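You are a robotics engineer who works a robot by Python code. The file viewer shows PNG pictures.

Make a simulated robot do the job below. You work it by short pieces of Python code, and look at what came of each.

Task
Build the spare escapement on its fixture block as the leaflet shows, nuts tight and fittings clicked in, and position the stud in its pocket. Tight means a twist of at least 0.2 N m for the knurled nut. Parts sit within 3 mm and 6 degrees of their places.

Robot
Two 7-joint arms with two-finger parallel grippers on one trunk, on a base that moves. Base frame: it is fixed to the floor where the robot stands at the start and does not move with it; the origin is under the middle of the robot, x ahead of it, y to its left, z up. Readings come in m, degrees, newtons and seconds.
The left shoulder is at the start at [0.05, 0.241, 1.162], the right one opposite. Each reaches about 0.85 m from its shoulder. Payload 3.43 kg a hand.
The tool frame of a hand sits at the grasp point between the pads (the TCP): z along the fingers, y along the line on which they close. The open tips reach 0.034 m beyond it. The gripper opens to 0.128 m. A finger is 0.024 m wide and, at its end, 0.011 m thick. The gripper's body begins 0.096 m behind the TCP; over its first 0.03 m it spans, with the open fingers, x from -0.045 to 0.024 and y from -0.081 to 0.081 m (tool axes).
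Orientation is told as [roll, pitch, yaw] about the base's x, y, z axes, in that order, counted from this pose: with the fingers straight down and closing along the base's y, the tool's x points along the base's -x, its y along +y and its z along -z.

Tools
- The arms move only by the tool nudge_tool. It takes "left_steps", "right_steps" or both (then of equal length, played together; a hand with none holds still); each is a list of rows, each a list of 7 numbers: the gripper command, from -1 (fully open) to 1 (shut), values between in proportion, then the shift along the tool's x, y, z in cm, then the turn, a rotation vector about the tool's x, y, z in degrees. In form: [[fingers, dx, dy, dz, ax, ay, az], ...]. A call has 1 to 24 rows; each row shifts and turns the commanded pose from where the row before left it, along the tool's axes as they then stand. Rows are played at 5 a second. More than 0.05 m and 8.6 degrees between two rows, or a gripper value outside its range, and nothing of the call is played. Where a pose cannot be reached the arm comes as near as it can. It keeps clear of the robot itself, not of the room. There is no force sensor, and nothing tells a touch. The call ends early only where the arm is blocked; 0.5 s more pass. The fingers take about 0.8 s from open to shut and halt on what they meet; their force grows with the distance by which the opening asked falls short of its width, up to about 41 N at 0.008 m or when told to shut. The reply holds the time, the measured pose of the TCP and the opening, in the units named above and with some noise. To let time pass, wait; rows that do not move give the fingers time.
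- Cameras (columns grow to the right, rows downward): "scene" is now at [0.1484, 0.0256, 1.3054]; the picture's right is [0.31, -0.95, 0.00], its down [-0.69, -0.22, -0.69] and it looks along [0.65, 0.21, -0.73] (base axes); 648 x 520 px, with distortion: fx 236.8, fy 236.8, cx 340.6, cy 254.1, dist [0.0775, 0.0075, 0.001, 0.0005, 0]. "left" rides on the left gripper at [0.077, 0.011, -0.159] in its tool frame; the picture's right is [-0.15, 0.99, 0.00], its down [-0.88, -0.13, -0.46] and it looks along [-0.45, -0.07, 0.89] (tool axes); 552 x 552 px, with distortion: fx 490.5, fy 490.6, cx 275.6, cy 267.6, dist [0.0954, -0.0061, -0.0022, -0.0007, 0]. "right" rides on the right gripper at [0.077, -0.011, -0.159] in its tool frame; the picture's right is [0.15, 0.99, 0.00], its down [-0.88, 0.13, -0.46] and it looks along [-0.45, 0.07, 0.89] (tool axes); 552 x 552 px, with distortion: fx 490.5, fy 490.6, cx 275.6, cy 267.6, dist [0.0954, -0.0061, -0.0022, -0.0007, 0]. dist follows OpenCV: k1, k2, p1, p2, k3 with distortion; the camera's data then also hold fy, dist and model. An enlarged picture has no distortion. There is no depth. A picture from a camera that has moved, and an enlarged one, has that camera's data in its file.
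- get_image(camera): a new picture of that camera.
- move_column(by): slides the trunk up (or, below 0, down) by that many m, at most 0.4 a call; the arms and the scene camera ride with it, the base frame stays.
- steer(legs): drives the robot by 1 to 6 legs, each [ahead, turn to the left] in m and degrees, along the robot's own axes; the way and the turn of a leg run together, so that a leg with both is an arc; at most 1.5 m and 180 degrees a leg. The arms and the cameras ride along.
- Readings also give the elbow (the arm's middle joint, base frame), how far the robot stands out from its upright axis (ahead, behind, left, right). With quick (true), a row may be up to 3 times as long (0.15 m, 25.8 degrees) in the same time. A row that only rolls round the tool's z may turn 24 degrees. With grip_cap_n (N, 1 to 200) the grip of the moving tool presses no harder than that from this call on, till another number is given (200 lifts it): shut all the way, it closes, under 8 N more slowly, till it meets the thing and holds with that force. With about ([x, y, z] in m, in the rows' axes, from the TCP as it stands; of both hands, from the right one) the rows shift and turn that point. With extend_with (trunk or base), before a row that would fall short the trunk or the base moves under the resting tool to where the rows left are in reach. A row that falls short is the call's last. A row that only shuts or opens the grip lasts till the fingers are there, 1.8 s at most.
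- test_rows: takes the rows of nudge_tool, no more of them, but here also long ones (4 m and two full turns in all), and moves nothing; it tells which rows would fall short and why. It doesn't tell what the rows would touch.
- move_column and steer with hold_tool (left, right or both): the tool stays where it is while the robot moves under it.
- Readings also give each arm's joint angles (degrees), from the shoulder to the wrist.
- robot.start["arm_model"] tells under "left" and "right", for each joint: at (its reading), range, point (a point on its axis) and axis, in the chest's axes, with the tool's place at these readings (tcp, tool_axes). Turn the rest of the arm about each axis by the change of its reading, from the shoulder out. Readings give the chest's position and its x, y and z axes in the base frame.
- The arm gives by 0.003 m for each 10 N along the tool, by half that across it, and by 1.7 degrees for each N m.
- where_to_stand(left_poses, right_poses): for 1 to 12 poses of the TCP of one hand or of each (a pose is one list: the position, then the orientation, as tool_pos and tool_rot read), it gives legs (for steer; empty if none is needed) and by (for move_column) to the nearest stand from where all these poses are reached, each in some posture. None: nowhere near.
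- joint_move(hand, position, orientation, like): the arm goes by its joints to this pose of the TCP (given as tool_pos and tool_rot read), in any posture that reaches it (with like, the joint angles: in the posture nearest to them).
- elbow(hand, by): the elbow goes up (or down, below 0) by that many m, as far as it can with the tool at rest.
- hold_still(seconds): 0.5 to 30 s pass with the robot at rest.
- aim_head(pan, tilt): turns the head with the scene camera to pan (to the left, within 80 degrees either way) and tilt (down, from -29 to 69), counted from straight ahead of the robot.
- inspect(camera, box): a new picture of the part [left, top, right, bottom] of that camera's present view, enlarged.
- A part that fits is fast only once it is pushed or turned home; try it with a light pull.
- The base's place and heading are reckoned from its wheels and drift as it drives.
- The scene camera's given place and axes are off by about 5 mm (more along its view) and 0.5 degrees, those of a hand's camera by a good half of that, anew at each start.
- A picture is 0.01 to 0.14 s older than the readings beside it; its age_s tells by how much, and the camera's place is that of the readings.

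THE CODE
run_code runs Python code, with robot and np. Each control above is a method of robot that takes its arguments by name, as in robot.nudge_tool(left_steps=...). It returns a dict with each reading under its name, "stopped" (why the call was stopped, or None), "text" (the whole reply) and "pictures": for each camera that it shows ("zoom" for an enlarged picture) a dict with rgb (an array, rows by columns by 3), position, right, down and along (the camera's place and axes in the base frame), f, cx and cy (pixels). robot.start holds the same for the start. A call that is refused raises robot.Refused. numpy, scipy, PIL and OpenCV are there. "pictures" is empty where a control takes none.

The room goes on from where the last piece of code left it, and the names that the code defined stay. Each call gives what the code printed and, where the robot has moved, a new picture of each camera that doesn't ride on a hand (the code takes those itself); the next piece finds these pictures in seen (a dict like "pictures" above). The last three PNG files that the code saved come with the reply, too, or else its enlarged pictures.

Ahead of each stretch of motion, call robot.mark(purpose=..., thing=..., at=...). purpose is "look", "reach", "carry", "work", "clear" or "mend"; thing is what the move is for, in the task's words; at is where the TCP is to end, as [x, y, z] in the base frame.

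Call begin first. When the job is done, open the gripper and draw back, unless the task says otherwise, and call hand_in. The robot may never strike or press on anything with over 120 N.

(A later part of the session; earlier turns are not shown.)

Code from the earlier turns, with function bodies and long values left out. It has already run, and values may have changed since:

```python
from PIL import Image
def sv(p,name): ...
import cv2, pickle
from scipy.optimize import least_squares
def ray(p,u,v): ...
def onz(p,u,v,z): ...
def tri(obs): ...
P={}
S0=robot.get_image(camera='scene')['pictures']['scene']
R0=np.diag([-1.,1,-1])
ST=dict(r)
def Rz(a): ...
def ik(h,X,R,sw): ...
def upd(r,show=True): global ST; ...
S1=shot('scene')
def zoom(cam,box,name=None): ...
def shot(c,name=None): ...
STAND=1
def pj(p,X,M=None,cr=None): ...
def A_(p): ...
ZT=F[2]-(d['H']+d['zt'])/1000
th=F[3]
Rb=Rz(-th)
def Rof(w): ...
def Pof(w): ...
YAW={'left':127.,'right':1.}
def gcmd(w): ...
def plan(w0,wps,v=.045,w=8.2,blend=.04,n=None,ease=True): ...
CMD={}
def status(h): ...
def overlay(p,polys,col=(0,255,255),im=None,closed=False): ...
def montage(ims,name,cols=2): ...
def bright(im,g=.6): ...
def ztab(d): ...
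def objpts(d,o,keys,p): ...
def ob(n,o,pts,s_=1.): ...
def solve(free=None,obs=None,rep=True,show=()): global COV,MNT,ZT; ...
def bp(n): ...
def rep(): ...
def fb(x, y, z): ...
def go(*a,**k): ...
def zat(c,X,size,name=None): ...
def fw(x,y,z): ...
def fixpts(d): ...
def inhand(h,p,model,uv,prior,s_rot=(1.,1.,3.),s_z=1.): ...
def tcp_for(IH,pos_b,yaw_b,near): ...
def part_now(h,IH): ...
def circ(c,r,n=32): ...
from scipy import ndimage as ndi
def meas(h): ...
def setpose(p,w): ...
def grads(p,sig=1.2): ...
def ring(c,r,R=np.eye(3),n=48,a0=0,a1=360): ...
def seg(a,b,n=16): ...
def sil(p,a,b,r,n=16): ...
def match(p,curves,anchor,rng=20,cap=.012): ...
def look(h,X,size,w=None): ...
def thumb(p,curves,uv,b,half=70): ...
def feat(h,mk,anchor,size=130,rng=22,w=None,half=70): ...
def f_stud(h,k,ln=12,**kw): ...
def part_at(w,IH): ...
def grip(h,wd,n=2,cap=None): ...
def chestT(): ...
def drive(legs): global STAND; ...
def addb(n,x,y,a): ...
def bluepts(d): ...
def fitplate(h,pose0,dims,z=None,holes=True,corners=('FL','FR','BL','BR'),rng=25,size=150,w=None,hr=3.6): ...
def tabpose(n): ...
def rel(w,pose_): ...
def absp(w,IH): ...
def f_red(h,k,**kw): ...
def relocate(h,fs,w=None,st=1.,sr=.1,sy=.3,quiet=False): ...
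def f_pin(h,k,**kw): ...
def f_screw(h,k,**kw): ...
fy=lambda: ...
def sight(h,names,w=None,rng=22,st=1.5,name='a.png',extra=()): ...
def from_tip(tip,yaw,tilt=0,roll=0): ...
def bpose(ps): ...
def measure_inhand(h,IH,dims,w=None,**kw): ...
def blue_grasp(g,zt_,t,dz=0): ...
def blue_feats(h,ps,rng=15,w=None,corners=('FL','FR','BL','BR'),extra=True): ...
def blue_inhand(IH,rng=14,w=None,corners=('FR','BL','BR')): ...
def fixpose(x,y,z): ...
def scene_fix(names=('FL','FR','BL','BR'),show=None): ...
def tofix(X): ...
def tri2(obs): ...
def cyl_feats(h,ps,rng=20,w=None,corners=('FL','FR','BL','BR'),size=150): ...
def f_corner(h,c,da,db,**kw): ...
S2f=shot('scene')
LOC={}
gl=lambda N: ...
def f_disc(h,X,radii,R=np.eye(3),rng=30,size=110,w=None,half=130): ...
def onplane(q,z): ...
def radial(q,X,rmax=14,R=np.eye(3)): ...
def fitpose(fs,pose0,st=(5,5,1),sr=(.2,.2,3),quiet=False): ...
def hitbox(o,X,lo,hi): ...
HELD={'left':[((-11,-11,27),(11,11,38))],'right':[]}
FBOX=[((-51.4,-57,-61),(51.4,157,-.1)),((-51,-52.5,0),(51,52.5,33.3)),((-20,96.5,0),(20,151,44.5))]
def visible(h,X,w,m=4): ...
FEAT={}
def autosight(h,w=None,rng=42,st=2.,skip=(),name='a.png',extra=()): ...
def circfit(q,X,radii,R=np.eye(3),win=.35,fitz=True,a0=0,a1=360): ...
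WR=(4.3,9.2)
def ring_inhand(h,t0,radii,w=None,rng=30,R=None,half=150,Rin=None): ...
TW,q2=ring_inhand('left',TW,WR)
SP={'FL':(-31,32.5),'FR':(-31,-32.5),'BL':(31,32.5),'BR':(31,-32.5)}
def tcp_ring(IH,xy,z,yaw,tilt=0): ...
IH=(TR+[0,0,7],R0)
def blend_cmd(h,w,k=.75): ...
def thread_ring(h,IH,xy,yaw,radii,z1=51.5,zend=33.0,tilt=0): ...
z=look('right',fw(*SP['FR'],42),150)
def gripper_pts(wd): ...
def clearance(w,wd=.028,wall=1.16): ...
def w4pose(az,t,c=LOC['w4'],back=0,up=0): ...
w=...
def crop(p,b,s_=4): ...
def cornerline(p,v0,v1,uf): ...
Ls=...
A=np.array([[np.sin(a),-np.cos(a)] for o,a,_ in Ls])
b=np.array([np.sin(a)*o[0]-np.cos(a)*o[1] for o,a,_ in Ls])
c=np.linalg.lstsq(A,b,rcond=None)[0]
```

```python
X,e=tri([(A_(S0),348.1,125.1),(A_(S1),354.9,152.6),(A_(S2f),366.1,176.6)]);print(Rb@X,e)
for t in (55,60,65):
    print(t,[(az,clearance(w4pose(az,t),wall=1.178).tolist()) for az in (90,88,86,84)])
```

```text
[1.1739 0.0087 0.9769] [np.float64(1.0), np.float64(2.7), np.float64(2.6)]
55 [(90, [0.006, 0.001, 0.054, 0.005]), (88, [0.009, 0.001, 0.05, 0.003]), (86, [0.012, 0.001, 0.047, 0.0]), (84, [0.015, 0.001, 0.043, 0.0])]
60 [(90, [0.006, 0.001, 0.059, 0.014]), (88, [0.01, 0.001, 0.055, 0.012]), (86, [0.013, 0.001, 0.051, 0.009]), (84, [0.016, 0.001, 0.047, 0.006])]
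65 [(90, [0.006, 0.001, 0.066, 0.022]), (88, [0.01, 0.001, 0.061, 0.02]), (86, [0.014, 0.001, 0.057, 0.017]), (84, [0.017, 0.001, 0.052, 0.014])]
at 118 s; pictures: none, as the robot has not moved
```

```python
def from_wrist(wr,az,t):
    w=np.r_[wr,az-180,-t,0.];w[:3]+=.236*(Rb@Rof(w)[:,2]);return w
D4=w4pose(86.5,63);C4=w4pose(86.5,62,back=.03,up=.018);A4=from_wrist([1.068,-.035,1.075],85,42);W4=from_wrist([.995,-.05,1.19],85,8)
pl=plan(W4,[A4,C4,D4],v=.03,blend=.05)
for w in [W4]+list(pl):
    M=Rz(-np.radians(41));X=M@(w[:3]-[.328,.192,1.123]);R=M@Rb@Rof(w);D=np.linalg.norm(X-R[:,2]*.236-[.05,-.2412,0])
    print(np.round(w[:5],3),clearance(w,wall=1.178),round(D,3),[(sw,np.round(q).astype(int).tolist()) for sw in (-25,0,25) for q,E in ik('right',X,R,sw) if q[5]<0 and q[1]<90])
M=Rz(-np.radians(1));X=M@(W4[:3]-[.361,.2055,1.163]);print([(np.round(q)) for q,E in ik('right',X,M@Rb@Rof(W4),0)])
```

```text
[  0.998  -0.017   0.956 -95.     -8.   ] [0.105 0.101 0.074 0.165] 0.485 [(-25, [7, 80, 17, 83, 83, -108, 127])]
[  1.006  -0.004   0.951 -95.    -11.161] [0.098 0.096 0.069 0.161] 0.49 [(-25, [11, 80, 12, 81, 85, -105, 127])]
[  1.02    0.019   0.941 -95.    -16.908] [0.085 0.086 0.061 0.153] 0.5 [(-25, [18, 78, 5, 78, 88, -100, 126])]
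[  1.034   0.043   0.932 -95.    -22.656] [0.071 0.076 0.052 0.146] 0.511 [(-25, [24, 77, -2, 74, 91, -95, 124]), (0, [136, 87, -134, 74, 111, -80, 121])]
[  1.048   0.066   0.922 -95.    -28.403] [0.058 0.067 0.043 0.131] 0.522 [(-25, [29, 75, -8, 70, 94, -90, 122]), (0, [97, 85, -97, 70, 115, -76, 118])]
[  1.062   0.09    0.913 -94.994 -34.134] [0.045 0.058 0.036 0.105] 0.534 [(-25, [33, 73, -14, 66, 98, -86, 119]), (0, [80, 82, -81, 66, 120, -73, 114])]
[  1.074   0.115   0.904 -94.911 -39.62 ] [0.034 0.05  0.031 0.078] 0.544 [(-25, [37, 70, -19, 62, 102, -82, 116]), (0, [72, 79, -74, 62, 125, -70, 110])]
[  1.082   0.142   0.895 -94.729 -44.71 ] [0.027 0.043 0.031 0.052] 0.551 [(-25, [39, 67, -22, 59, 106, -78, 113]), (0, [67, 76, -71, 59, 129, -67, 107]), (25, [111, 73, -135, 59, 156, -59, 96])]
[  1.086   0.17    0.887 -94.45  -49.323] [0.022 0.036 0.032 0.03 ] 0.557 [(-25, [41, 65, -25, 56, 110, -74, 110]), (0, [64, 73, -69, 56, 134, -64, 103]), (25, [101, 71, -127, 56, 162, -58, 92])]
[  1.089   0.198   0.88  -94.125 -53.666] [0.02  0.03  0.034 0.021] 0.562 [(-25, [42, 62, -28, 54, 113, -71, 107]), (0, [62, 69, -69, 54, 139, -62, 99])]
[  1.092   0.226   0.872 -93.811 -57.88 ] [0.017 0.024 0.037 0.017] 0.569 [(-25, [44, 59, -31, 50, 118, -68, 103]), (0, [61, 65, -69, 50, 144, -60, 95])]
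[  1.094   0.253   0.862 -93.559 -61.435] [0.014 0.016 0.045 0.018] 0.577 [(-25, [47, 55, -35, 46, 122, -66, 99]), (0, [61, 61, -70, 46, 149, -59, 91])]
[  1.096   0.272   0.852 -93.5   -62.707] [0.013 0.006 0.052 0.018] 0.582 [(-25, [48, 52, -37, 43, 124, -65, 96]), (0, [61, 57, -71, 43, 151, -58, 89])]
[  1.096   0.281   0.847 -93.5   -63.   ] [0.012 0.001 0.056 0.015] 0.585 [(-25, [49, 51, -39, 41, 124, -64, 95]), (0, [61, 56, -72, 41, 151, -58, 88])]
[array([ 93.,  24., -90.,  44.,  98., -89., 116.]), array([ 93.,  24., -90.,  44., -82.,  89., -64.])]
at 118 s; pictures: none, as the robot has not moved
```

```python
w0=CMD['right'].copy()
robot.mark(purpose='clear',thing='washer',at=list(Pof([w0[0],w0[1],1.02])))
grip('right',.03,1);HELD['right']=[]
W4=from_wrist([.985,-.085,1.075],80,42);print(W4,clearance(W4,wall=1.178))
Rr=[[w0[0],w0[1],1.03,0,0,0],[.85,-.02,1.02,-60,-20,0],np.r_[W4[:2],.94,W4[3:]],W4]
IL=(TW+[0,0,7],R0);HELD['left']=[((-12,-11,29),(11,11,38))]
tl=tcp_ring(IL,SP['FL'],63,165)
L=[[.70,.33,1.02,165,22,0],[.68,.27,1.03,165,8,0],np.r_[tl[:2],1.025,tl[3:]],tl]
go(left=L,right=Rr,dry=True,v=.04)
pa=plan(w0,Rr,v=.04);pb=plan(CMD['left'],L,v=.04,n=len(pa));print(len(pa),len(pb))
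from scipy.spatial import cKDTree
def gap(a,b): return cKDTree(gripper_pts(30)@Rof(a).T+Pof(a)).query(gripper_pts(30)@Rof(b).T+Pof(b))[0].min()
print([round(gap(a,b),2) for a,b in zip(pa,pb)],[clearance(a,wall=1.178)[2] for a in pa])
```

```text
right opening 0.0296 t 118.6
[   1.0124    0.0705    0.8996 -100.      -42.        0.    ] [0.101 0.047 0.068 0.12 ]
17 rows every row is in reach
17 17
[np.float64(0.18), np.float64(0.17), np.float64(0.16), np.float64(0.14), np.float64(0.14), np.float64(0.14), np.float64(0.12), np.float64(0.13), np.float64(0.13), np.float64(0.13), np.float64(0.13), np.float64(0.14), np.float64(0.16), np.float64(0.18), np.float64(0.2), np.float64(0.2), np.float64(0.21)] [np.float64(0.257), np.float64(0.27), np.float64(0.256), np.float64(0.237), np.float64(0.218), np.float64(0.201), np.float64(0.185), np.float64(0.173), np.float64(0.155), np.float64(0.134), np.float64(0.106), np.float64(0.081), np.float64(0.067), np.float64(0.051), np.float64(0.054), np.float64(0.063), np.float64(0.068)]
at 119 s; pictures: scene
```

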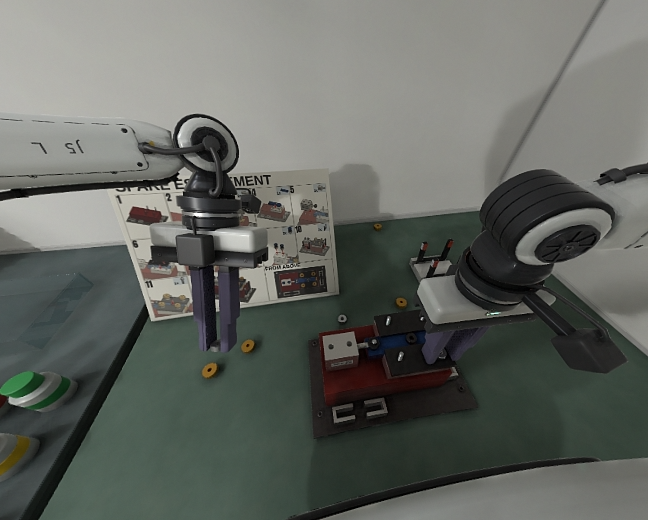

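```python
robot.mark(purpose='carry',thing='washer (left hand); right hand heads for the washer behind the leaflet',at=list(Pof(tl)))
r=go(left=L,right=Rr,v=.04)
TW,q=ring_inhand('left',TW,WR,rng=15);IL=(TW+[0,0,7],R0)
w=autosight('left',extra=[q]);print(part_at(w,IL))
z=shot('left','b.png');P['r18']=p=setpose(shot('right'),meas('right'));Image.fromarray(bright(p['rgb'],.7)).save('c.png')
```

```text
t 122.4 trunk [-0.334, 0.067]
left: at [0.6523 0.073  0.9888] ypr [165.13   0.23   0.13] grip 0.0185 q [115.4, -12.4, -98.6, 92.7, -65.0, 75.7, 84.0] elbow [0.676 0.366 1.292] | off cmd mm [ 1.64 -1.12  0.38] deg [0.13 0.23 0.13]
right: at [1.0097 0.0702 0.9006] ypr [-100.05  -41.76   -0.25] grip 0.0296 q [81.0, 28.7, -89.3, 46.2, 127.0, -65.2, 106.6] elbow [ 0.698 -0.162  1.119] | off cmd mm [-2.67 -0.31  0.96] deg [-0.05  0.24 -0.25]
left ring top in hand [-0.93 -0.84 30.39] 141 0.21
['studFR', 'screwFR', 'studBL']
relocate [ 1.24 -2.09  0.19  0.22  0.05  0.06] res px [-0.2 -4.1  0.5  0.6 -0.1  0.3]
(array([-29.82,  30.39,  63.15]), array([165.05,  -0.05,   0.06]))
at 122 s; pictures: scene, a.png, b.png, c.png
```

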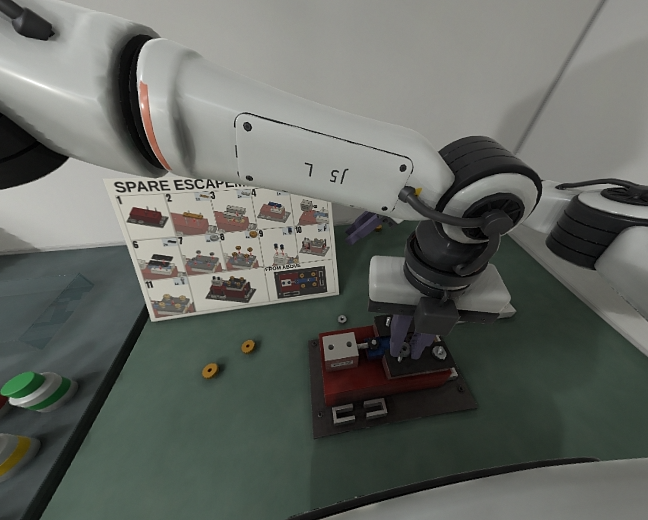

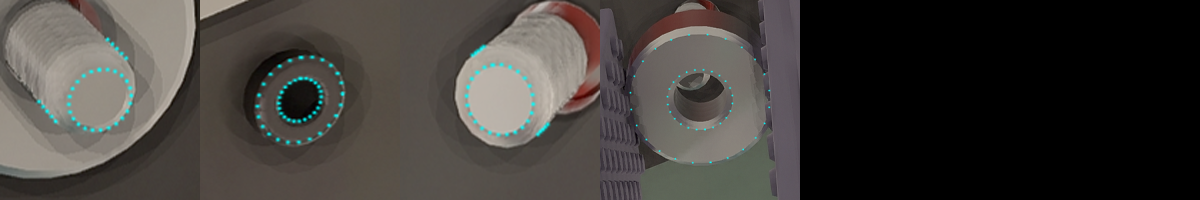

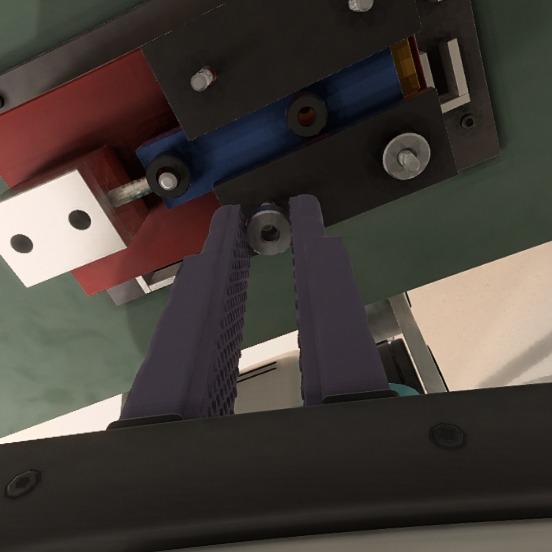

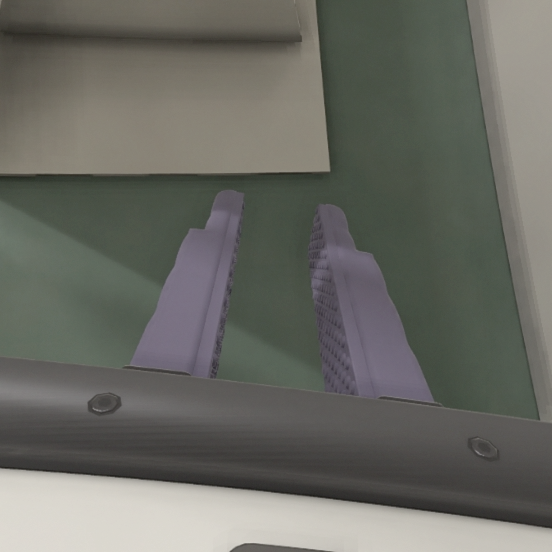

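```python
FP={}
def learn(h,name,guess,radii,w,half=110):
    X=fw(*guess);q=f_disc(h,X,radii,rng=25,size=130,w=w,half=half);FP[name]=tofix(Rb.T@onplane(q,X[2]));FP[name][2]=guess[2];print(name,FP[name],radial(q,X,11))
    FEAT[name]=(lambda:fw(*FP[name]),lambda h,rng=20,w=None:f_disc(h,fw(*FP[name]),radii,rng=rng,size=130,w=w,half=half));return q
qs=[learn('left','port1',(0,138.6,44.9),(4.7,),w),learn('left','port2',(0,108.6,44.9),(4.7,),w),learn('left','boss',(0,0,34),(4.3,8),w,150),learn('left','spin',(0,66.7,42),(2.9,),w)]
montage([q['th'] for q in qs],'c.png',4)
blend_cmd('left',w,.75)
ok=thread_ring('left',IL,SP['FL'],165,WR,zend=32.5)
```

```text
port1 [  0.52 140.32  44.9 ] [(np.float64(4.9), 0.208)]
port2 [  0.43 110.09  44.9 ] [(np.float64(4.9), 0.121)]
boss [-0.38  0.12 34.  ] [(np.float64(3.3), 0.03), (np.float64(3.5), 0.04), (np.float64(4.2), 0.035), (np.float64(8.2), 0.025), (np.float64(8.9), 0.024), (np.float64(9.1), 0.025), (np.float64(9.7), 0.014), (np.float64(10.6), 0.016)]
spin [-0.54 67.41 42.  ] [(np.float64(2.2), 0.02), (np.float64(2.8), 0.039), (np.float64(5.0), 0.011), (np.float64(7.0), 0.01), (np.float64(7.3), 0.008)]
t 124.0 trunk [-0.334, 0.067]
left: at [0.6495 0.0739 0.9771] ypr [165.2    0.2    0.02] grip 0.0185 q [114.5, -12.5, -99.8, 93.6, -66.0, 74.4, 84.6] elbow [0.68  0.368 1.286] | off cmd mm [-1.16 -0.18  0.12] deg [0.2  0.2  0.02]
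left ring top in hand [-0.94 -0.83 30.42] 129 0.21
['studFR', 'screwFR', 'studBL', 'port2', 'boss', 'spin']
relocate [ 0.26 -0.27  0.21  0.25  0.12  0.02] res px [ 0.1 -2.8  0.3  1.  -0.2  0.3 -0.3 -0.4 -0.4 -0.3  0.8  0.9]
after start [-30.84  32.23  51.68]
t 125.2 trunk [-0.334, 0.067]
left: at [0.6502 0.0753 0.9594] ypr [164.63   0.07   0.05] grip 0.0185 q [113.1, -13.0, -101.6, 94.1, -67.6, 72.6, 84.9] elbow [0.683 0.362 1.277] | off cmd mm [-0.42  1.17  1.42] deg [-0.37  0.07  0.05]
['studFL', 'studFR', 'screwFR', 'studBL', 'port2', 'boss', 'spin']
relocate [ 0.36 -0.28  1.95 -0.18  0.1  -0.02] res px [ 0.7 -0.5  0.5 -1.1 -0.1  1.3 -0.5  1.8 -0.1 -0.1  0.2  0.4 -4.6 -0.7]
end [-30.69  32.25  34.45]
at 125 s; pictures: scene, c.png, a.png, b.png
```

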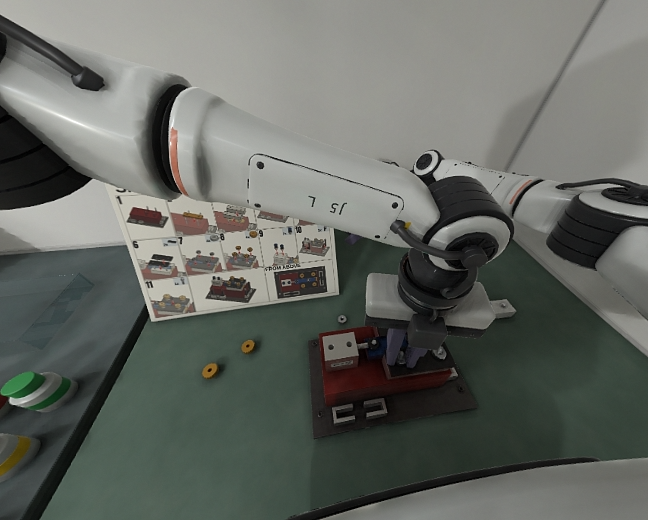

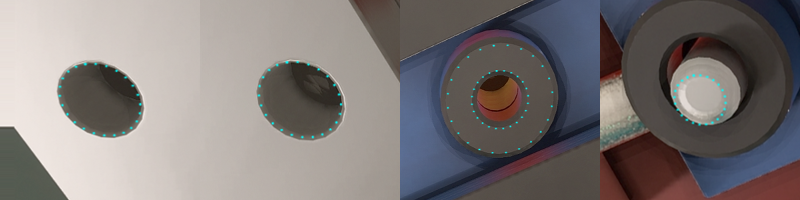

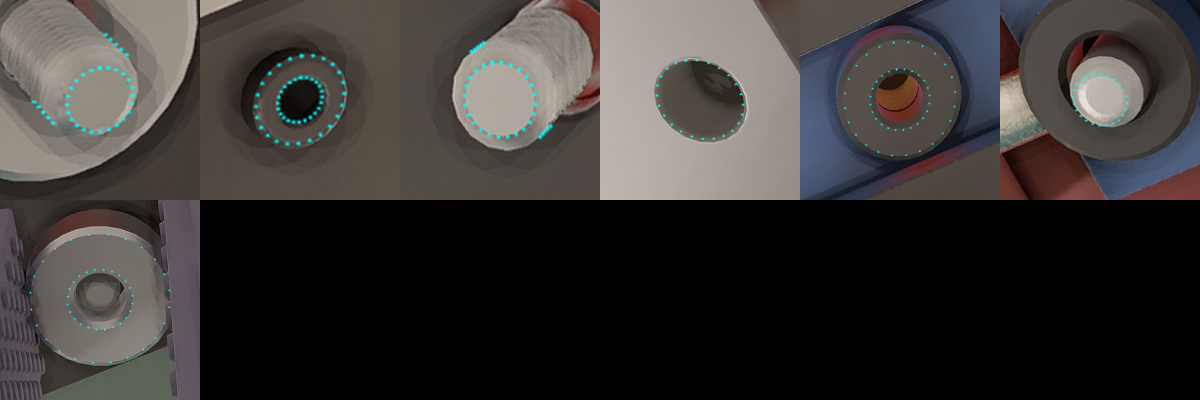

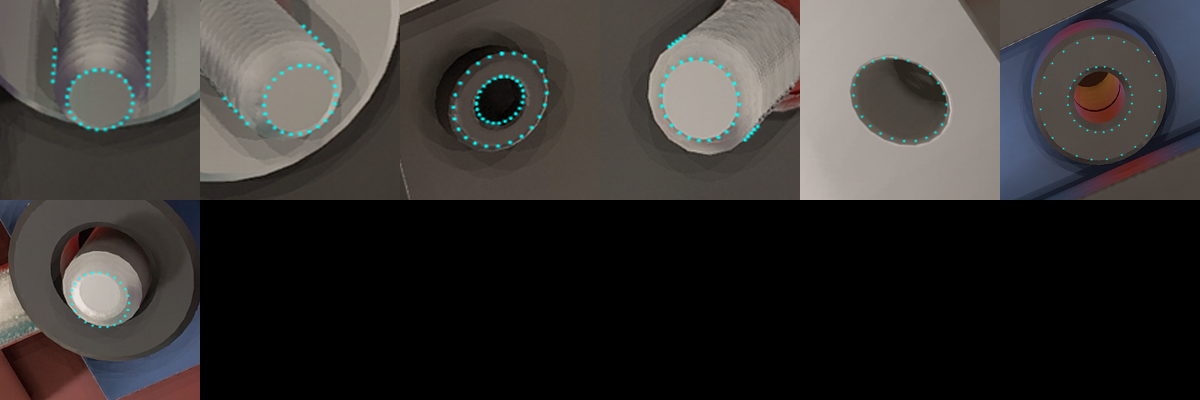

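```python
del FEAT['spin']
wl=autosight('left',rng=20,name=None,skip=('port1','port2'))
ref=[f_screw('scene',k,size=100,rng=7,half=40) for k in ('FL','FR','BL')]+[f_red('scene',k,size=100,rng=7) for k in ('FL','BL')]
def mvp(p,x): q=dict(p);q['position']=np.array(p['position'])+x/1000;return q
r_=least_squares(lambda x:np.r_[np.concatenate([pj(mvp(q['p'],x),q['X'])[0]-q['uv'] for q in ref])/.8,x/1.5],np.zeros(3),loss='soft_l1');print(r_.x,np.round(r_.fun*.8,1))
ps=fixpose(0,124,0)
a=cyl_feats('scene',ps,10,None,size=90);b=cyl_feats('left',ps,30,wl)
for n,qa,qb in zip(('FL','FR','BL','BR','p1','p2','eye'),a,b): print(n,tri2([(mvp(qa['p'],r_.x),qa['uv']),(qb['p'],qb['uv'])]))
montage([q['th'] for q in a+b],'a.png',7)
z=look('left',fw(15,100,5),170,wl);Image.fromarray(overlay(z,[np.array([fw(19.8,150,0),fw(19.8,97.2,0),fw(-19.8,97.2,0)])],im=bright(z['rgb'],.6))).save('b.png')
```

```text
['studFL', 'studFR', 'screwFR', 'studBL', 'boss']
relocate [ 0.28 -0.31  1.82 -0.08  0.15 -0.01] res px [-0.  -0.6  0.4 -0.5 -0.2  1.6 -0.9  0.6  0.6 -0.2]
[ 0.7043 -0.0032 -1.8344] [-1.6 -0.4 -0.2  0.6 -0.3  0.8  1.7 -0.1  0.4 -0.5  0.4 -0.  -1. ]
FL (array([-19.19, 150.89,  46.24]), [0.1, 0.1])
FR (array([-19.34,  97.23,  46.52]), [0.2, 0.2])
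BL (array([ 23.  , 151.42,  43.53]), [1.2, 1.2])
BR (array([19.88, 97.09, 47.03]), [0.1, 0.1])
p1 (array([  0.57, 138.68,  46.89]), [0.0, 0.0])
p2 (array([  0.51, 108.85,  46.96]), [0.0, 0.0])
eye (array([ 0.68, 67.16, 37.71]), [0.0, 0.0])
at 125 s; pictures: a.png, b.png
```

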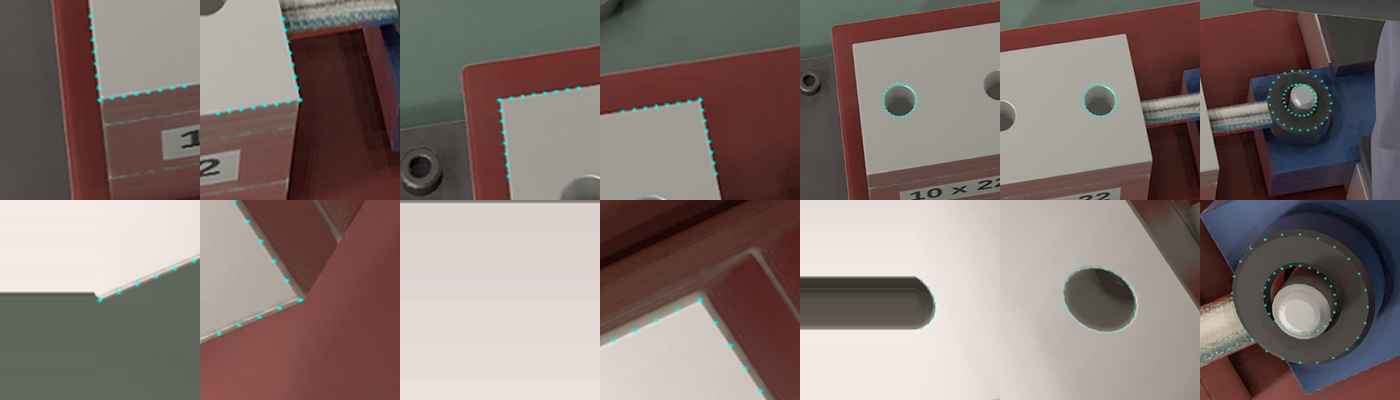

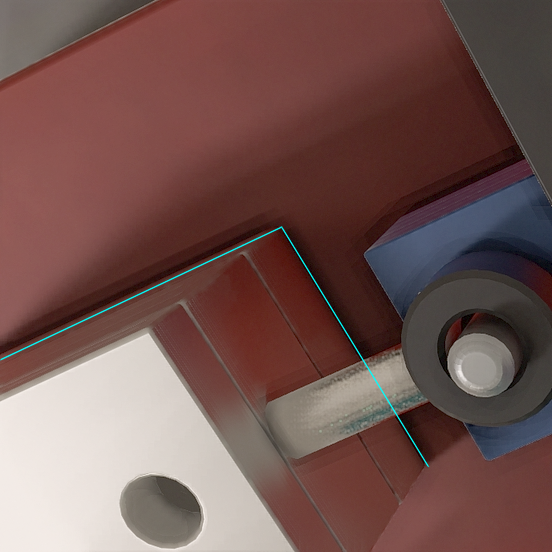

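```python
FP['port1']=np.array([.55,138.7,46.8]);FP['port2']=np.array([.5,108.9,46.8]);FBOX[2]=((-20,96.5,0),(20,151,46))
for nm in ('port1','port2'): FEAT[nm]=(lambda nm=nm:fw(*FP[nm]),lambda h,rng=20,w=None,nm=nm:f_disc(h,fw(*FP[nm]),(4.8,),rng=rng,size=130,w=w,half=110))
w0=CMD['left'].copy()
robot.mark(purpose='clear',thing='washer',at=list(Pof([w0[0],w0[1],1.01])))
grip('left',.034,1);HELD['left']=[]
hv=from_tip([.790,.145,ZT+.03],172)
robot.mark(purpose='reach',thing='washer',at=list(Pof(hv)))
r=go(left=[[w0[0],w0[1],1.012,165,0,0],[hv[0],hv[1],1.005,172,0,0],hv],v=.03,blend=.03)
CMD['left']=CMD['left']+.6*(meas('left')-CMD['left'])
X=Rb.T@np.r_[.790,.145,ZT+.0065];q=f_disc('left',X,WR,rng=45);Y,n_,e_=circfit(q,X,WR);LOC['w2']=Rb@Y;print(LOC['w2'],n_,e_)
z=shot('left','a.png')
```

```text
left opening 0.0345 t 126.2
t 129.0 trunk [-0.334, 0.067]
left: at [0.7903 0.1459 0.8837] ypr [171.95   0.13   0.18] grip 0.0345 q [100.6, -2.3, -111.2, 81.2, -75.5, 70.6, 69.8] elbow [0.711 0.42  1.215] | off cmd mm [0.31 0.93 0.03] deg [-0.05  0.13  0.18]
[0.7894 0.1459 0.8252] 155 0.17802097367059433
at 129 s; pictures: scene, a.png
```

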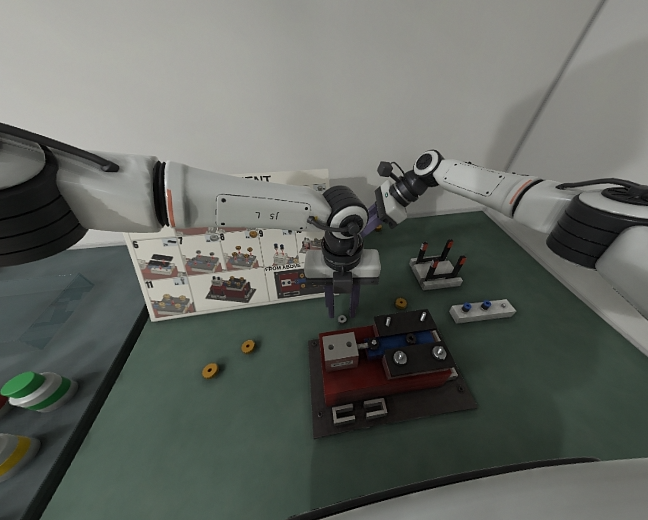

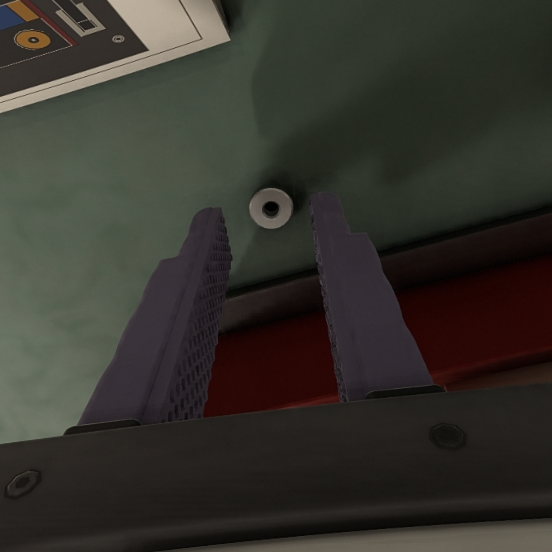

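```python
c=LOC['w2'];r=go(left=[[c[0],c[1],c[2]+.029,172,0,0]],v=.012)
grip('left',None,2)
TW,q=ring_inhand('left',[0,-.8,29],WR);IL=(TW+[0,0,7],R0);HELD['left']=[((-12,-11,28),(11,11,38))]
assert 26<TW[2]<31.5 and .017<ST['left_grip_width']<.021
w0=CMD['left'].copy();tl=tcp_ring(IL,SP['BL'],63,172)
robot.mark(purpose='carry',thing='washer',at=list(Pof(tl)))
r=go(left=[[w0[0],w0[1],1.012,172,0,0],np.r_[tl[:2],1.012,tl[3:]],tl],v=.03,blend=.025)
TW,q=ring_inhand('left',TW,WR,rng=15);IL=(TW+[0,0,7],R0)
w=autosight('left',extra=[q]);print(part_at(w,IL));z=shot('left','b.png')
```

```text
t 130.1 trunk [-0.334, 0.067]
left: at [0.7894 0.1438 0.8548] ypr [172.05   0.05   0.15] grip 0.0345 q [97.6, -3.2, -113.3, 80.3, -77.7, 68.1, 70.3] elbow [0.717 0.418 1.196] | off cmd mm [-0.01 -2.13  0.65] deg [0.05 0.05 0.15]
left opening 0.0176 t 131.0
left ring top in hand [ 0.39 -0.79 28.5 ] 149 0.22
t 133.7 trunk [-0.334, 0.067]
left: at [0.7097 0.0736 0.9856] ypr [171.83   0.16   0.16] grip 0.0176 q [113.3, -11.6, -101.2, 83.1, -64.9, 77.8, 80.5] elbow [0.684 0.37  1.276] | off cmd mm [-1.76 -0.97 -0.97] deg [-0.17  0.16  0.16]
left ring top in hand [ 0.37 -0.8  28.56] 134 0.19
['studFR', 'screwFR', 'screwBL', 'studBR', 'screwBR', 'port1']
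relocate [-0.75 -1.19 -0.85  0.12  0.13  0.08] res px [ 0.6  0.7 -0.7 -0.1  0.8  0.  -0.9 -1.5  0.7  0.3 -0.2  0.3]
(array([30.14, 31.29, 62.09]), array([171.95,  -0.13,   0.08]))
at 134 s; pictures: scene, a.png, b.png
```

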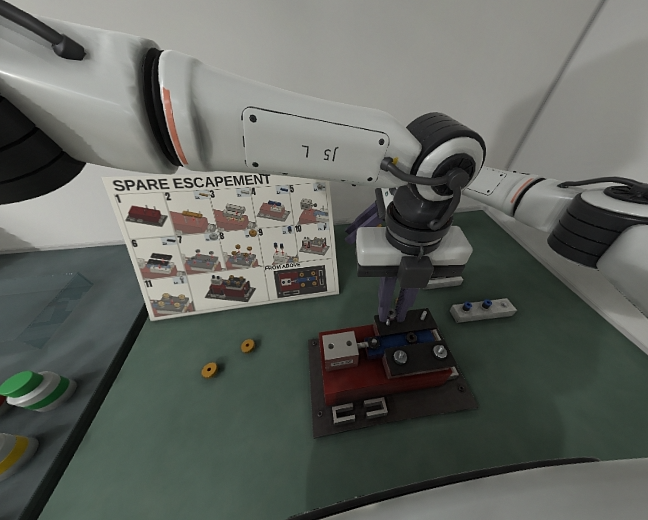

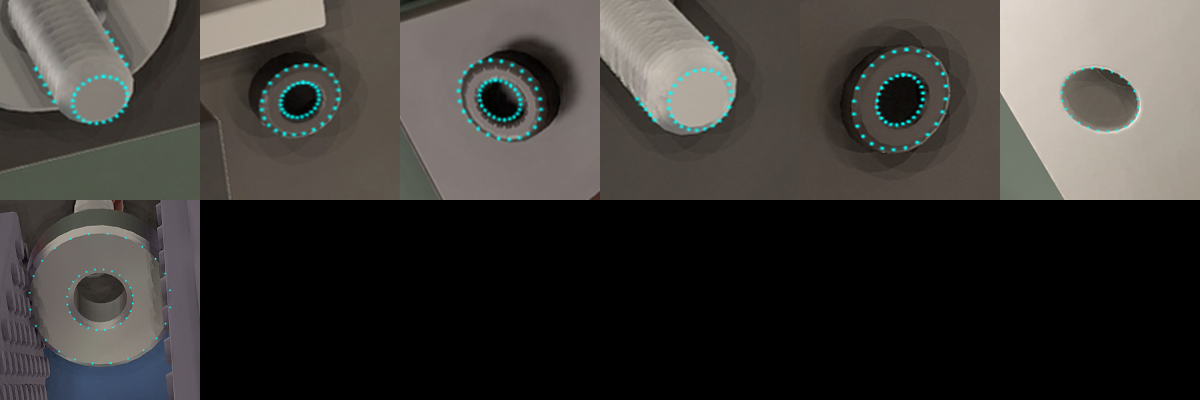

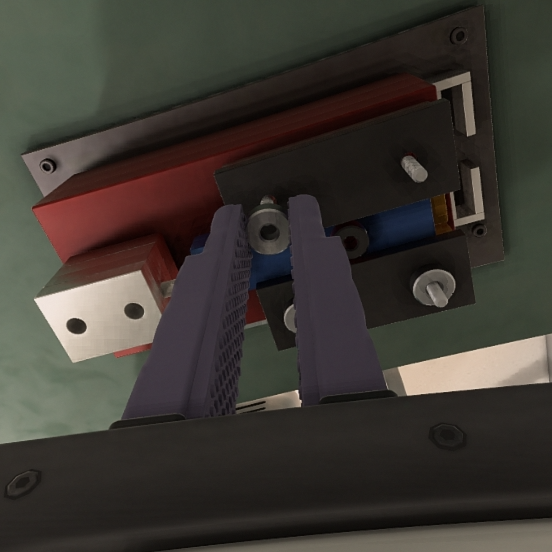

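```python
blend_cmd('left',w,.75)
ok=thread_ring('left',IL,SP['BL'],172,WR,zend=33.2)
```

```text
t 135.0 trunk [-0.334, 0.067]
left: at [0.7109 0.0752 0.9756] ypr [171.97  -0.04   0.1 ] grip 0.0176 q [112.4, -11.7, -102.2, 83.5, -65.7, 76.8, 80.7] elbow [0.689 0.367 1.27 ] | off cmd mm [-0.61  0.63  0.52] deg [-0.03 -0.04  0.1 ]
left ring top in hand [ 0.37 -0.8  28.57] 138 0.26
['studFR', 'screwFR', 'screwBL', 'studBR', 'screwBR', 'port1']
relocate [ 0.29 -0.31  0.49  0.12  0.11  0.04] res px [ 0.6  0.8 -0.9 -0.2  1.1  0.  -0.5 -1.5  0.4  0.2 -0.4  0.3]
after start [31.21 32.17 51.98]
t 136.1 trunk [-0.334, 0.067]
left: at [0.7106 0.0754 0.9572] ypr [171.95  -0.32   0.08] grip 0.0176 q [111.1, -12.0, -103.8, 84.5, -67.3, 74.8, 81.7] elbow [0.687 0.365 1.265] | off cmd mm [-0.89  0.8   0.34] deg [-0.05 -0.32  0.08]
['studFR', 'screwFR', 'studBL', 'screwBL', 'studBR', 'screwBR', 'port1']
relocate [-0.11  0.11  1.45  0.19 -0.2   0.06] res px [ 0.6  0.8 -1.6 -1.4 -1.5  0.3  1.  -0.7  0.2 -0.5  0.2  0.2  0.1  0.4]
end [31.   32.57 34.65]
at 136 s; pictures: scene, a.png, b.png
```

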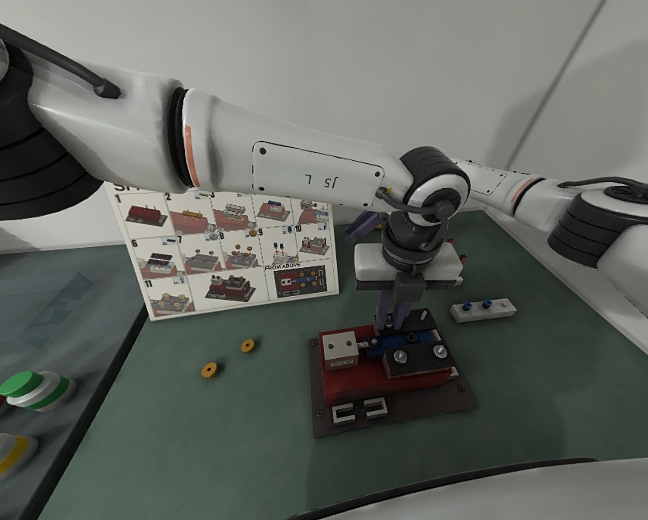

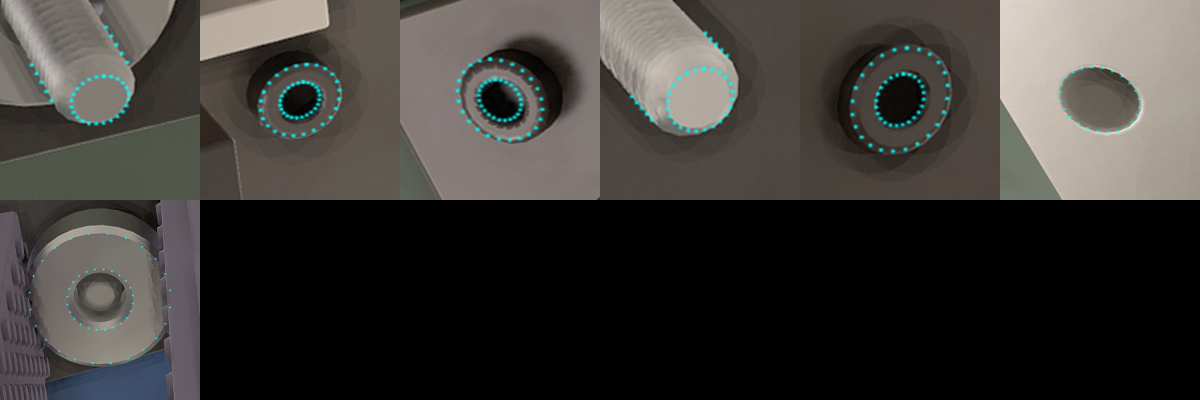

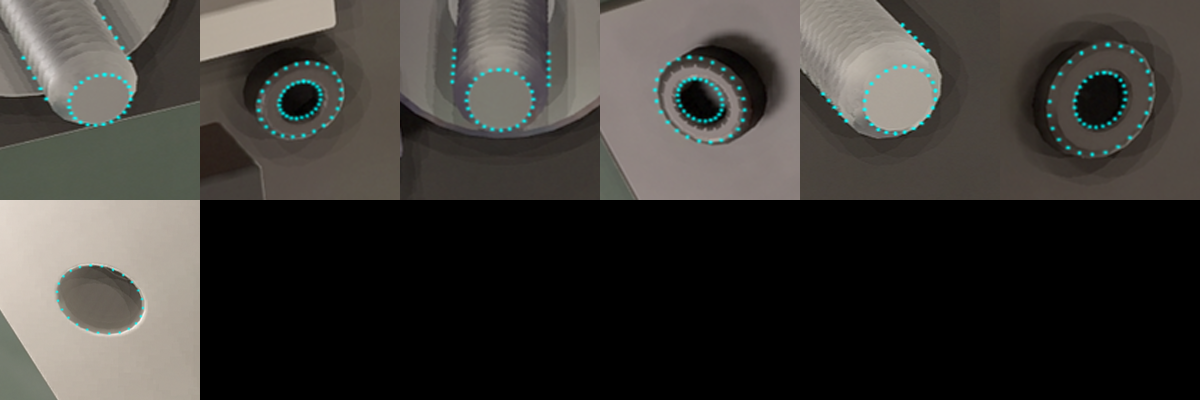

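```python
w0=CMD['left'].copy()
robot.mark(purpose='clear',thing='washer',at=list(Pof([LOC['n1'][0],LOC['n1'][1],1.07])))
grip('left',.034,1);HELD['left']=[]
r=go(left=[[w0[0],w0[1],1.05,174,0,0],[LOC['n1'][0]-.02,LOC['n1'][1],1.07,235,0,0]],gl=lambda N:np.r_[[gcmd(.034)]*3,[gcmd(.044)]*(N-3)],v=.04)
P['s19']=zat('scene',fw(0,30,30),150,'a.png')
robot.mark(purpose='reach',thing='washer behind the leaflet',at=list(Pof(D4)))
r=upd(robot.move_column(by=-.04,hold_tool='right'))
status('right')
```

```text
left opening 0.0342 t 136.9
t 139.8 trunk [-0.334, 0.067]
left: at [0.706  0.4123 1.0708] ypr [234.62  -0.2    0.25] grip 0.0444 q [134.6, 50.4, -111.5, 121.8, -59.8, 88.1, 119.0] elbow [0.558 0.677 1.304] | off cmd mm [3.48 1.28 0.79] deg [-0.38 -0.2   0.25]
time_s: 141.1
left_tool_pos: [0.5747, 0.5816, 1.0321]
left_tool_rot: [0.3, 0.4, -110.6]
left_grip_width: 0.0444
left_joint angles: [134.7, 50.2, -111.9, 121.9, -60.0, 87.9, 118.9]
left_elbow: [0.3643, 0.7979, 1.2654]
right_tool_pos: [0.9578, 0.3284, 0.9017]
right_tool_rot: [0.0, 41.8, -84.9]
right_grip_width: 0.0296
right_joint angles: [85.6, 30.1, -90.7, 48.8, 128.0, -67.1, 110.0]
right_elbow: [0.7158, 0.0173, 1.1008]
trunk travel left (down, up): [-0.294, 0.107]
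robot x, y, heading: [0.2969, 0.2914, 16.1]
stands out: [0.702, 0.28, 0.534, 0.436]
chest position: [0.2958, 0.2913, 1.1238]
chest axes: [[0.9609, 0.277, 0.0], [-0.277, 0.9609, 0.0], [0.0, 0.0, 1.0]]
head pan, tilt: [-9.9, 44.9]
right: at [1.0099 0.0697 0.9009] ypr [-100.    -41.69   -0.15] grip 0.0296 q [85.6, 30.1, -90.7, 48.8, 128.0, -67.1, 110.0] elbow [ 0.696 -0.169  1.101] | off cmd mm [-2.56 -0.85  1.31] deg [ 0.    0.31 -0.15]
at 141 s; pictures: scene, a.png
```

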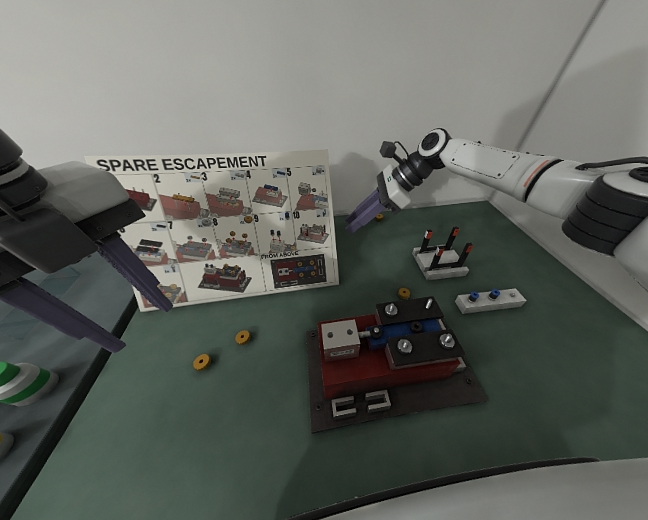

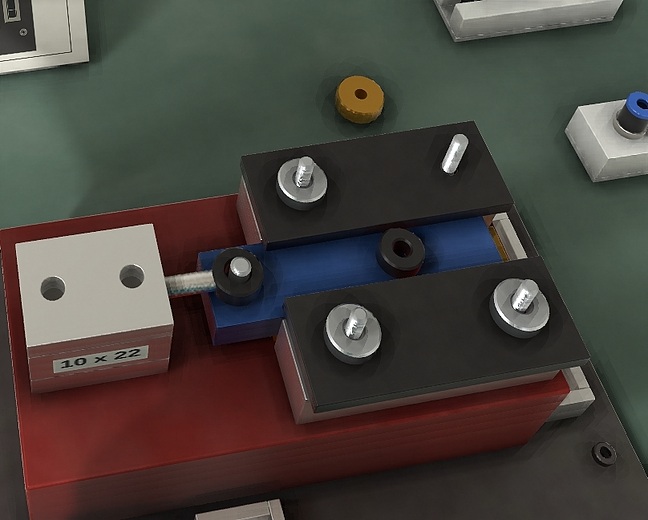

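```python
r=upd(robot.elbow(hand='right',by=-.04),False);status('right')
r=upd(robot.steer(legs=[[-.036,40]],hold_tool='right'));STAND+=1
cb=Rb@np.array(ST['chest position']);print('chest',cb,chestT()[2]-np.degrees(th))
for h in ('left','right'): status(h)
z=shot('right','a.png')
```

```text
right: at [1.0108 0.0698 0.9018] ypr [-99.86 -41.8    0.04] grip 0.0296 q [77.9, 29.1, -71.1, 49.1, 111.1, -73.4, 114.0] elbow [ 0.694 -0.166  1.069] | off cmd mm [-1.6  -0.72  2.14] deg [0.14 0.2  0.04]
STOPPED: stopped in leg 1: the robot was blocked (the scanner: something stands in the base's way); the commanded pose is now the measured one
time_s: 149.4
left_tool_pos: [0.3839, 0.6655, 1.0292]
left_tool_rot: [0.3, 0.2, -82.1]
left_grip_width: 0.0444
left_joint angles: [134.3, 50.6, -111.2, 121.9, -60.0, 88.2, 119.5]
left_elbow: [0.0962, 0.762, 1.2619]
right_tool_pos: [0.9565, 0.3286, 0.9018]
right_tool_rot: [-0.2, 42.1, -85.3]
right_grip_width: 0.0296
right_joint angles: [59.6, 77.8, -60.8, 78.8, 119.9, -63.9, 119.5]
right_elbow: [0.7412, -0.0234, 1.0935]
trunk travel left (down, up): [-0.292, 0.109]
robot x, y, heading: [0.2735, 0.2806, 44.1]
stands out: [0.565, 0.28, 0.535, 0.618]
chest position: [0.2734, 0.2787, 1.1221]
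chest axes: [[0.7189, 0.6951, 0.0], [-0.6951, 0.7189, 0.0], [0.0, 0.0, 1.0]]
head pan, tilt: [-9.9, 44.9]
stopped in leg 1: the robot was blocked (the scanner: something stands in the base's way); the commanded pose is now the measured one
chest [0.3362 0.1985 1.1221] 29.03889894900423
left: at [0.5397 0.5419 1.0302] ypr [262.91  -0.09   0.42] grip 0.0444 q [134.3, 50.6, -111.2, 121.9, -60.0, 88.2, 119.5] elbow [0.29  0.711 1.262] | off cmd mm [-162.83  130.93  -39.79] deg [27.91 -0.09  0.42]
right: at [1.008  0.0683 0.9006] ypr [-100.27  -42.07   -0.29] grip 0.0296 q [59.6, 77.8, -60.8, 78.8, 119.9, -63.9, 119.5] elbow [ 0.71  -0.214  1.094] | off cmd mm [-4.44 -2.24  1.02] deg [-0.27 -0.07 -0.29]
at 149 s; pictures: scene, a.png
```

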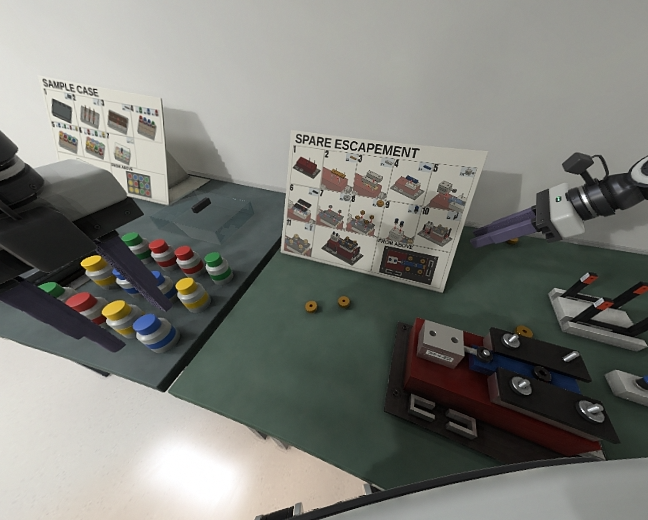

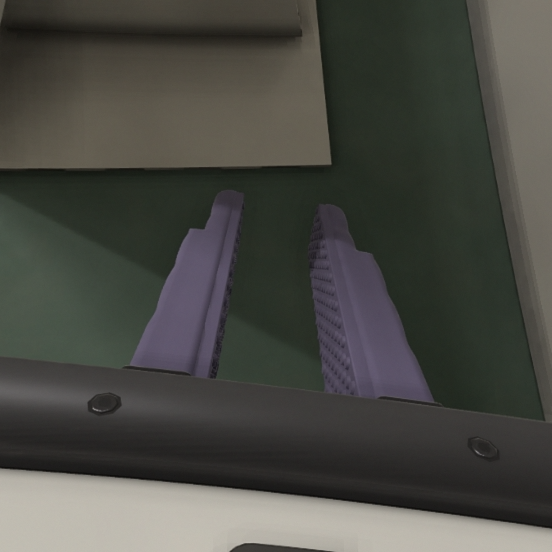

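```python
for h in ('left','right'): CMD[h]=meas(h);YAW[h]=CMD[h][3]
p=setpose(shot('right'),CMD['right']);pa=A_(p)
print('gusset foot',Rb@onz(pa,301.5,37,ZT+.003),Rb@onz(pa,5,30,ZT+.003),'foot corner',Rb@onz(pa,331,165,ZT+.002),'table edge',Rb@onz(pa,500,200,ZT))
z=zoom('scene',[440,130,648,296]);w=CMD['right']
def boxedges(lo,hi):
    c=np.array(np.meshgrid(*zip(lo,hi))).reshape(3,-1).T;return [np.array([a,b]) for i,a in enumerate(c) for b in c[i+1:] if (a!=b).sum()==1]
E=sum([boxedges(*b) for b in (((-25,-74,-165),(25,74,-96)),((-47,-18,-140),(-24,18,-96)),((55,-35,-190),(100,15,-145)))],[])
Image.fromarray(overlay(z,[e/1000@Rof(w).T+Pof(w) for e in E],im=bright(z['rgb'],.8))).save('a.png')
cb=Rb@np.array(ST['chest position']);phi=chestT()[2]-np.degrees(th);M=Rz(-np.radians(phi))
def Dof(w): return np.linalg.norm(M@(w[:3]-cb)-(M@Rb@Rof(w))[:,2]*.236-[.05,-.2412,0])
for t in (62,66,70):
    print(t,[(az,clearance(w4pose(az,t),wall=1.178).tolist(),round(Dof(w4pose(az,t)),3)) for az in (84,82,80,78)])
```

```text
gusset foot [1.0412 0.2279 0.8227] [0.8763 0.2264 0.8227] foot corner [1.0522 0.1458 0.8217] table edge [1.1486 0.1222 0.8197]
62 [(84, [0.017, 0.001, 0.049, 0.009], np.float64(0.603)), (82, [0.02, 0.001, 0.045, 0.006], np.float64(0.595)), (80, [0.024, 0.001, 0.041, 0.003], np.float64(0.588)), (78, [0.028, 0.001, 0.037, 0.0], np.float64(0.581))]
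66 [(84, [0.017, 0.001, 0.053, 0.014], np.float64(0.606)), (82, [0.021, 0.001, 0.049, 0.011], np.float64(0.598)), (80, [0.025, 0.001, 0.044, 0.009], np.float64(0.59)), (78, [0.029, 0.001, 0.04, 0.006], np.float64(0.583))]
70 [(84, [0.018, 0.001, 0.058, 0.014], np.float64(0.61)), (82, [0.022, 0.001, 0.053, 0.011], np.float64(0.602)), (80, [0.026, 0.001, 0.048, 0.009], np.float64(0.594)), (78, [0.03, 0.001, 0.043, 0.006], np.float64(0.586))]
at 149 s; pictures: a.png
```

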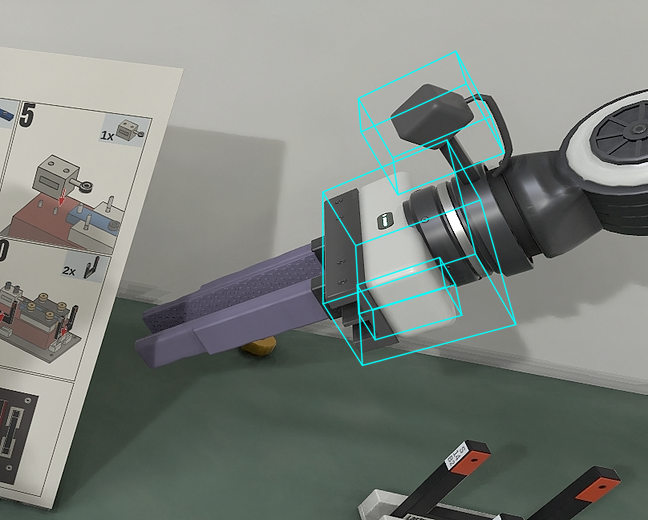

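```python
D4=w4pose(81,66);C4=w4pose(81,65,back=.04,up=.016);A4=from_wrist([1.05,-.035,1.03],81,53)
pl=plan(CMD['right'],[A4,C4],v=.025,blend=.04)
print([(clearance(w,wall=1.178).tolist(),round(Dof(w),3)) for w in pl])
go(right=[A4,C4,D4],dry=True,v=.025)
```

```text
[([0.096, 0.047, 0.067, 0.111], np.float64(0.503)), ([0.082, 0.045, 0.064, 0.093], np.float64(0.517)), ([0.067, 0.043, 0.051, 0.076], np.float64(0.531)), ([0.053, 0.04, 0.042, 0.057], np.float64(0.545)), ([0.042, 0.037, 0.036, 0.039], np.float64(0.556)), ([0.035, 0.033, 0.033, 0.024], np.float64(0.564)), ([0.032, 0.028, 0.034, 0.019], np.float64(0.569)), ([0.031, 0.023, 0.034, 0.012], np.float64(0.574)), ([0.03, 0.019, 0.035, 0.01], np.float64(0.578)), ([0.029, 0.017, 0.036, 0.01], np.float64(0.58))]
12 rows every row is in reach
at 149 s; pictures: scene
```

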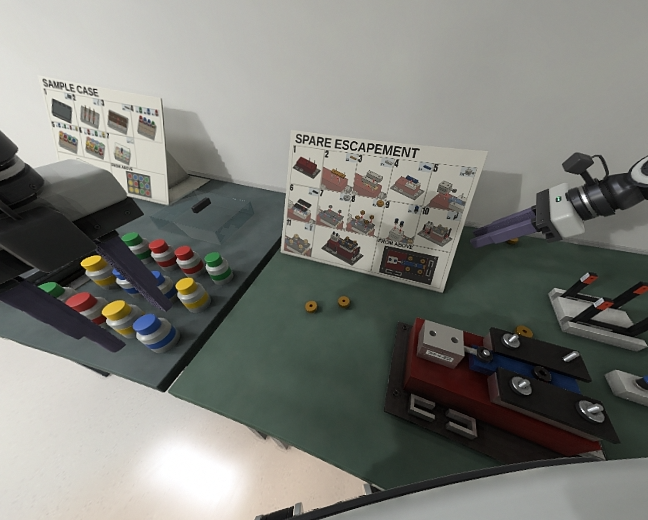

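```python
robot.mark(purpose='reach',thing='washer behind the leaflet',at=list(Pof(D4)))
A4b=A4+[.006,0,0,0,0,0];C4b=C4+[.004,0,0,0,0,0]
r=go(right=[A4b,C4b],v=.02,blend=.04)
CMD['right']=CMD['right']+.6*(meas('right')-CMD['right'])
z=shot('right','a.png')
X=Rb.T@np.r_[LOC['w4'][:2],ZT+.0065];q=f_disc('right',X,WR,rng=70,size=140);Y,n_,e_=circfit(q,X,WR);print(Rb@Y,n_,e_);sv(q['p'],'b.png');montage([q['th']],'c.png',1)
```

```text
t 152.8 trunk [-0.292, 0.109]
right: at [1.0915 0.2396 0.8609] ypr [-98.79 -64.85   0.08] grip 0.0296 q [58.2, 42.5, -50.2, 40.6, 127.5, -60.3, 96.6] elbow [ 0.775 -0.059  1.006] | off cmd mm [-0.33 -1.25 -1.02] deg [0.21 0.15 0.08]
[1.0942 0.3056 0.8277] 167 0.2516905783707479
at 153 s; pictures: scene, a.png, b.png, c.png
```

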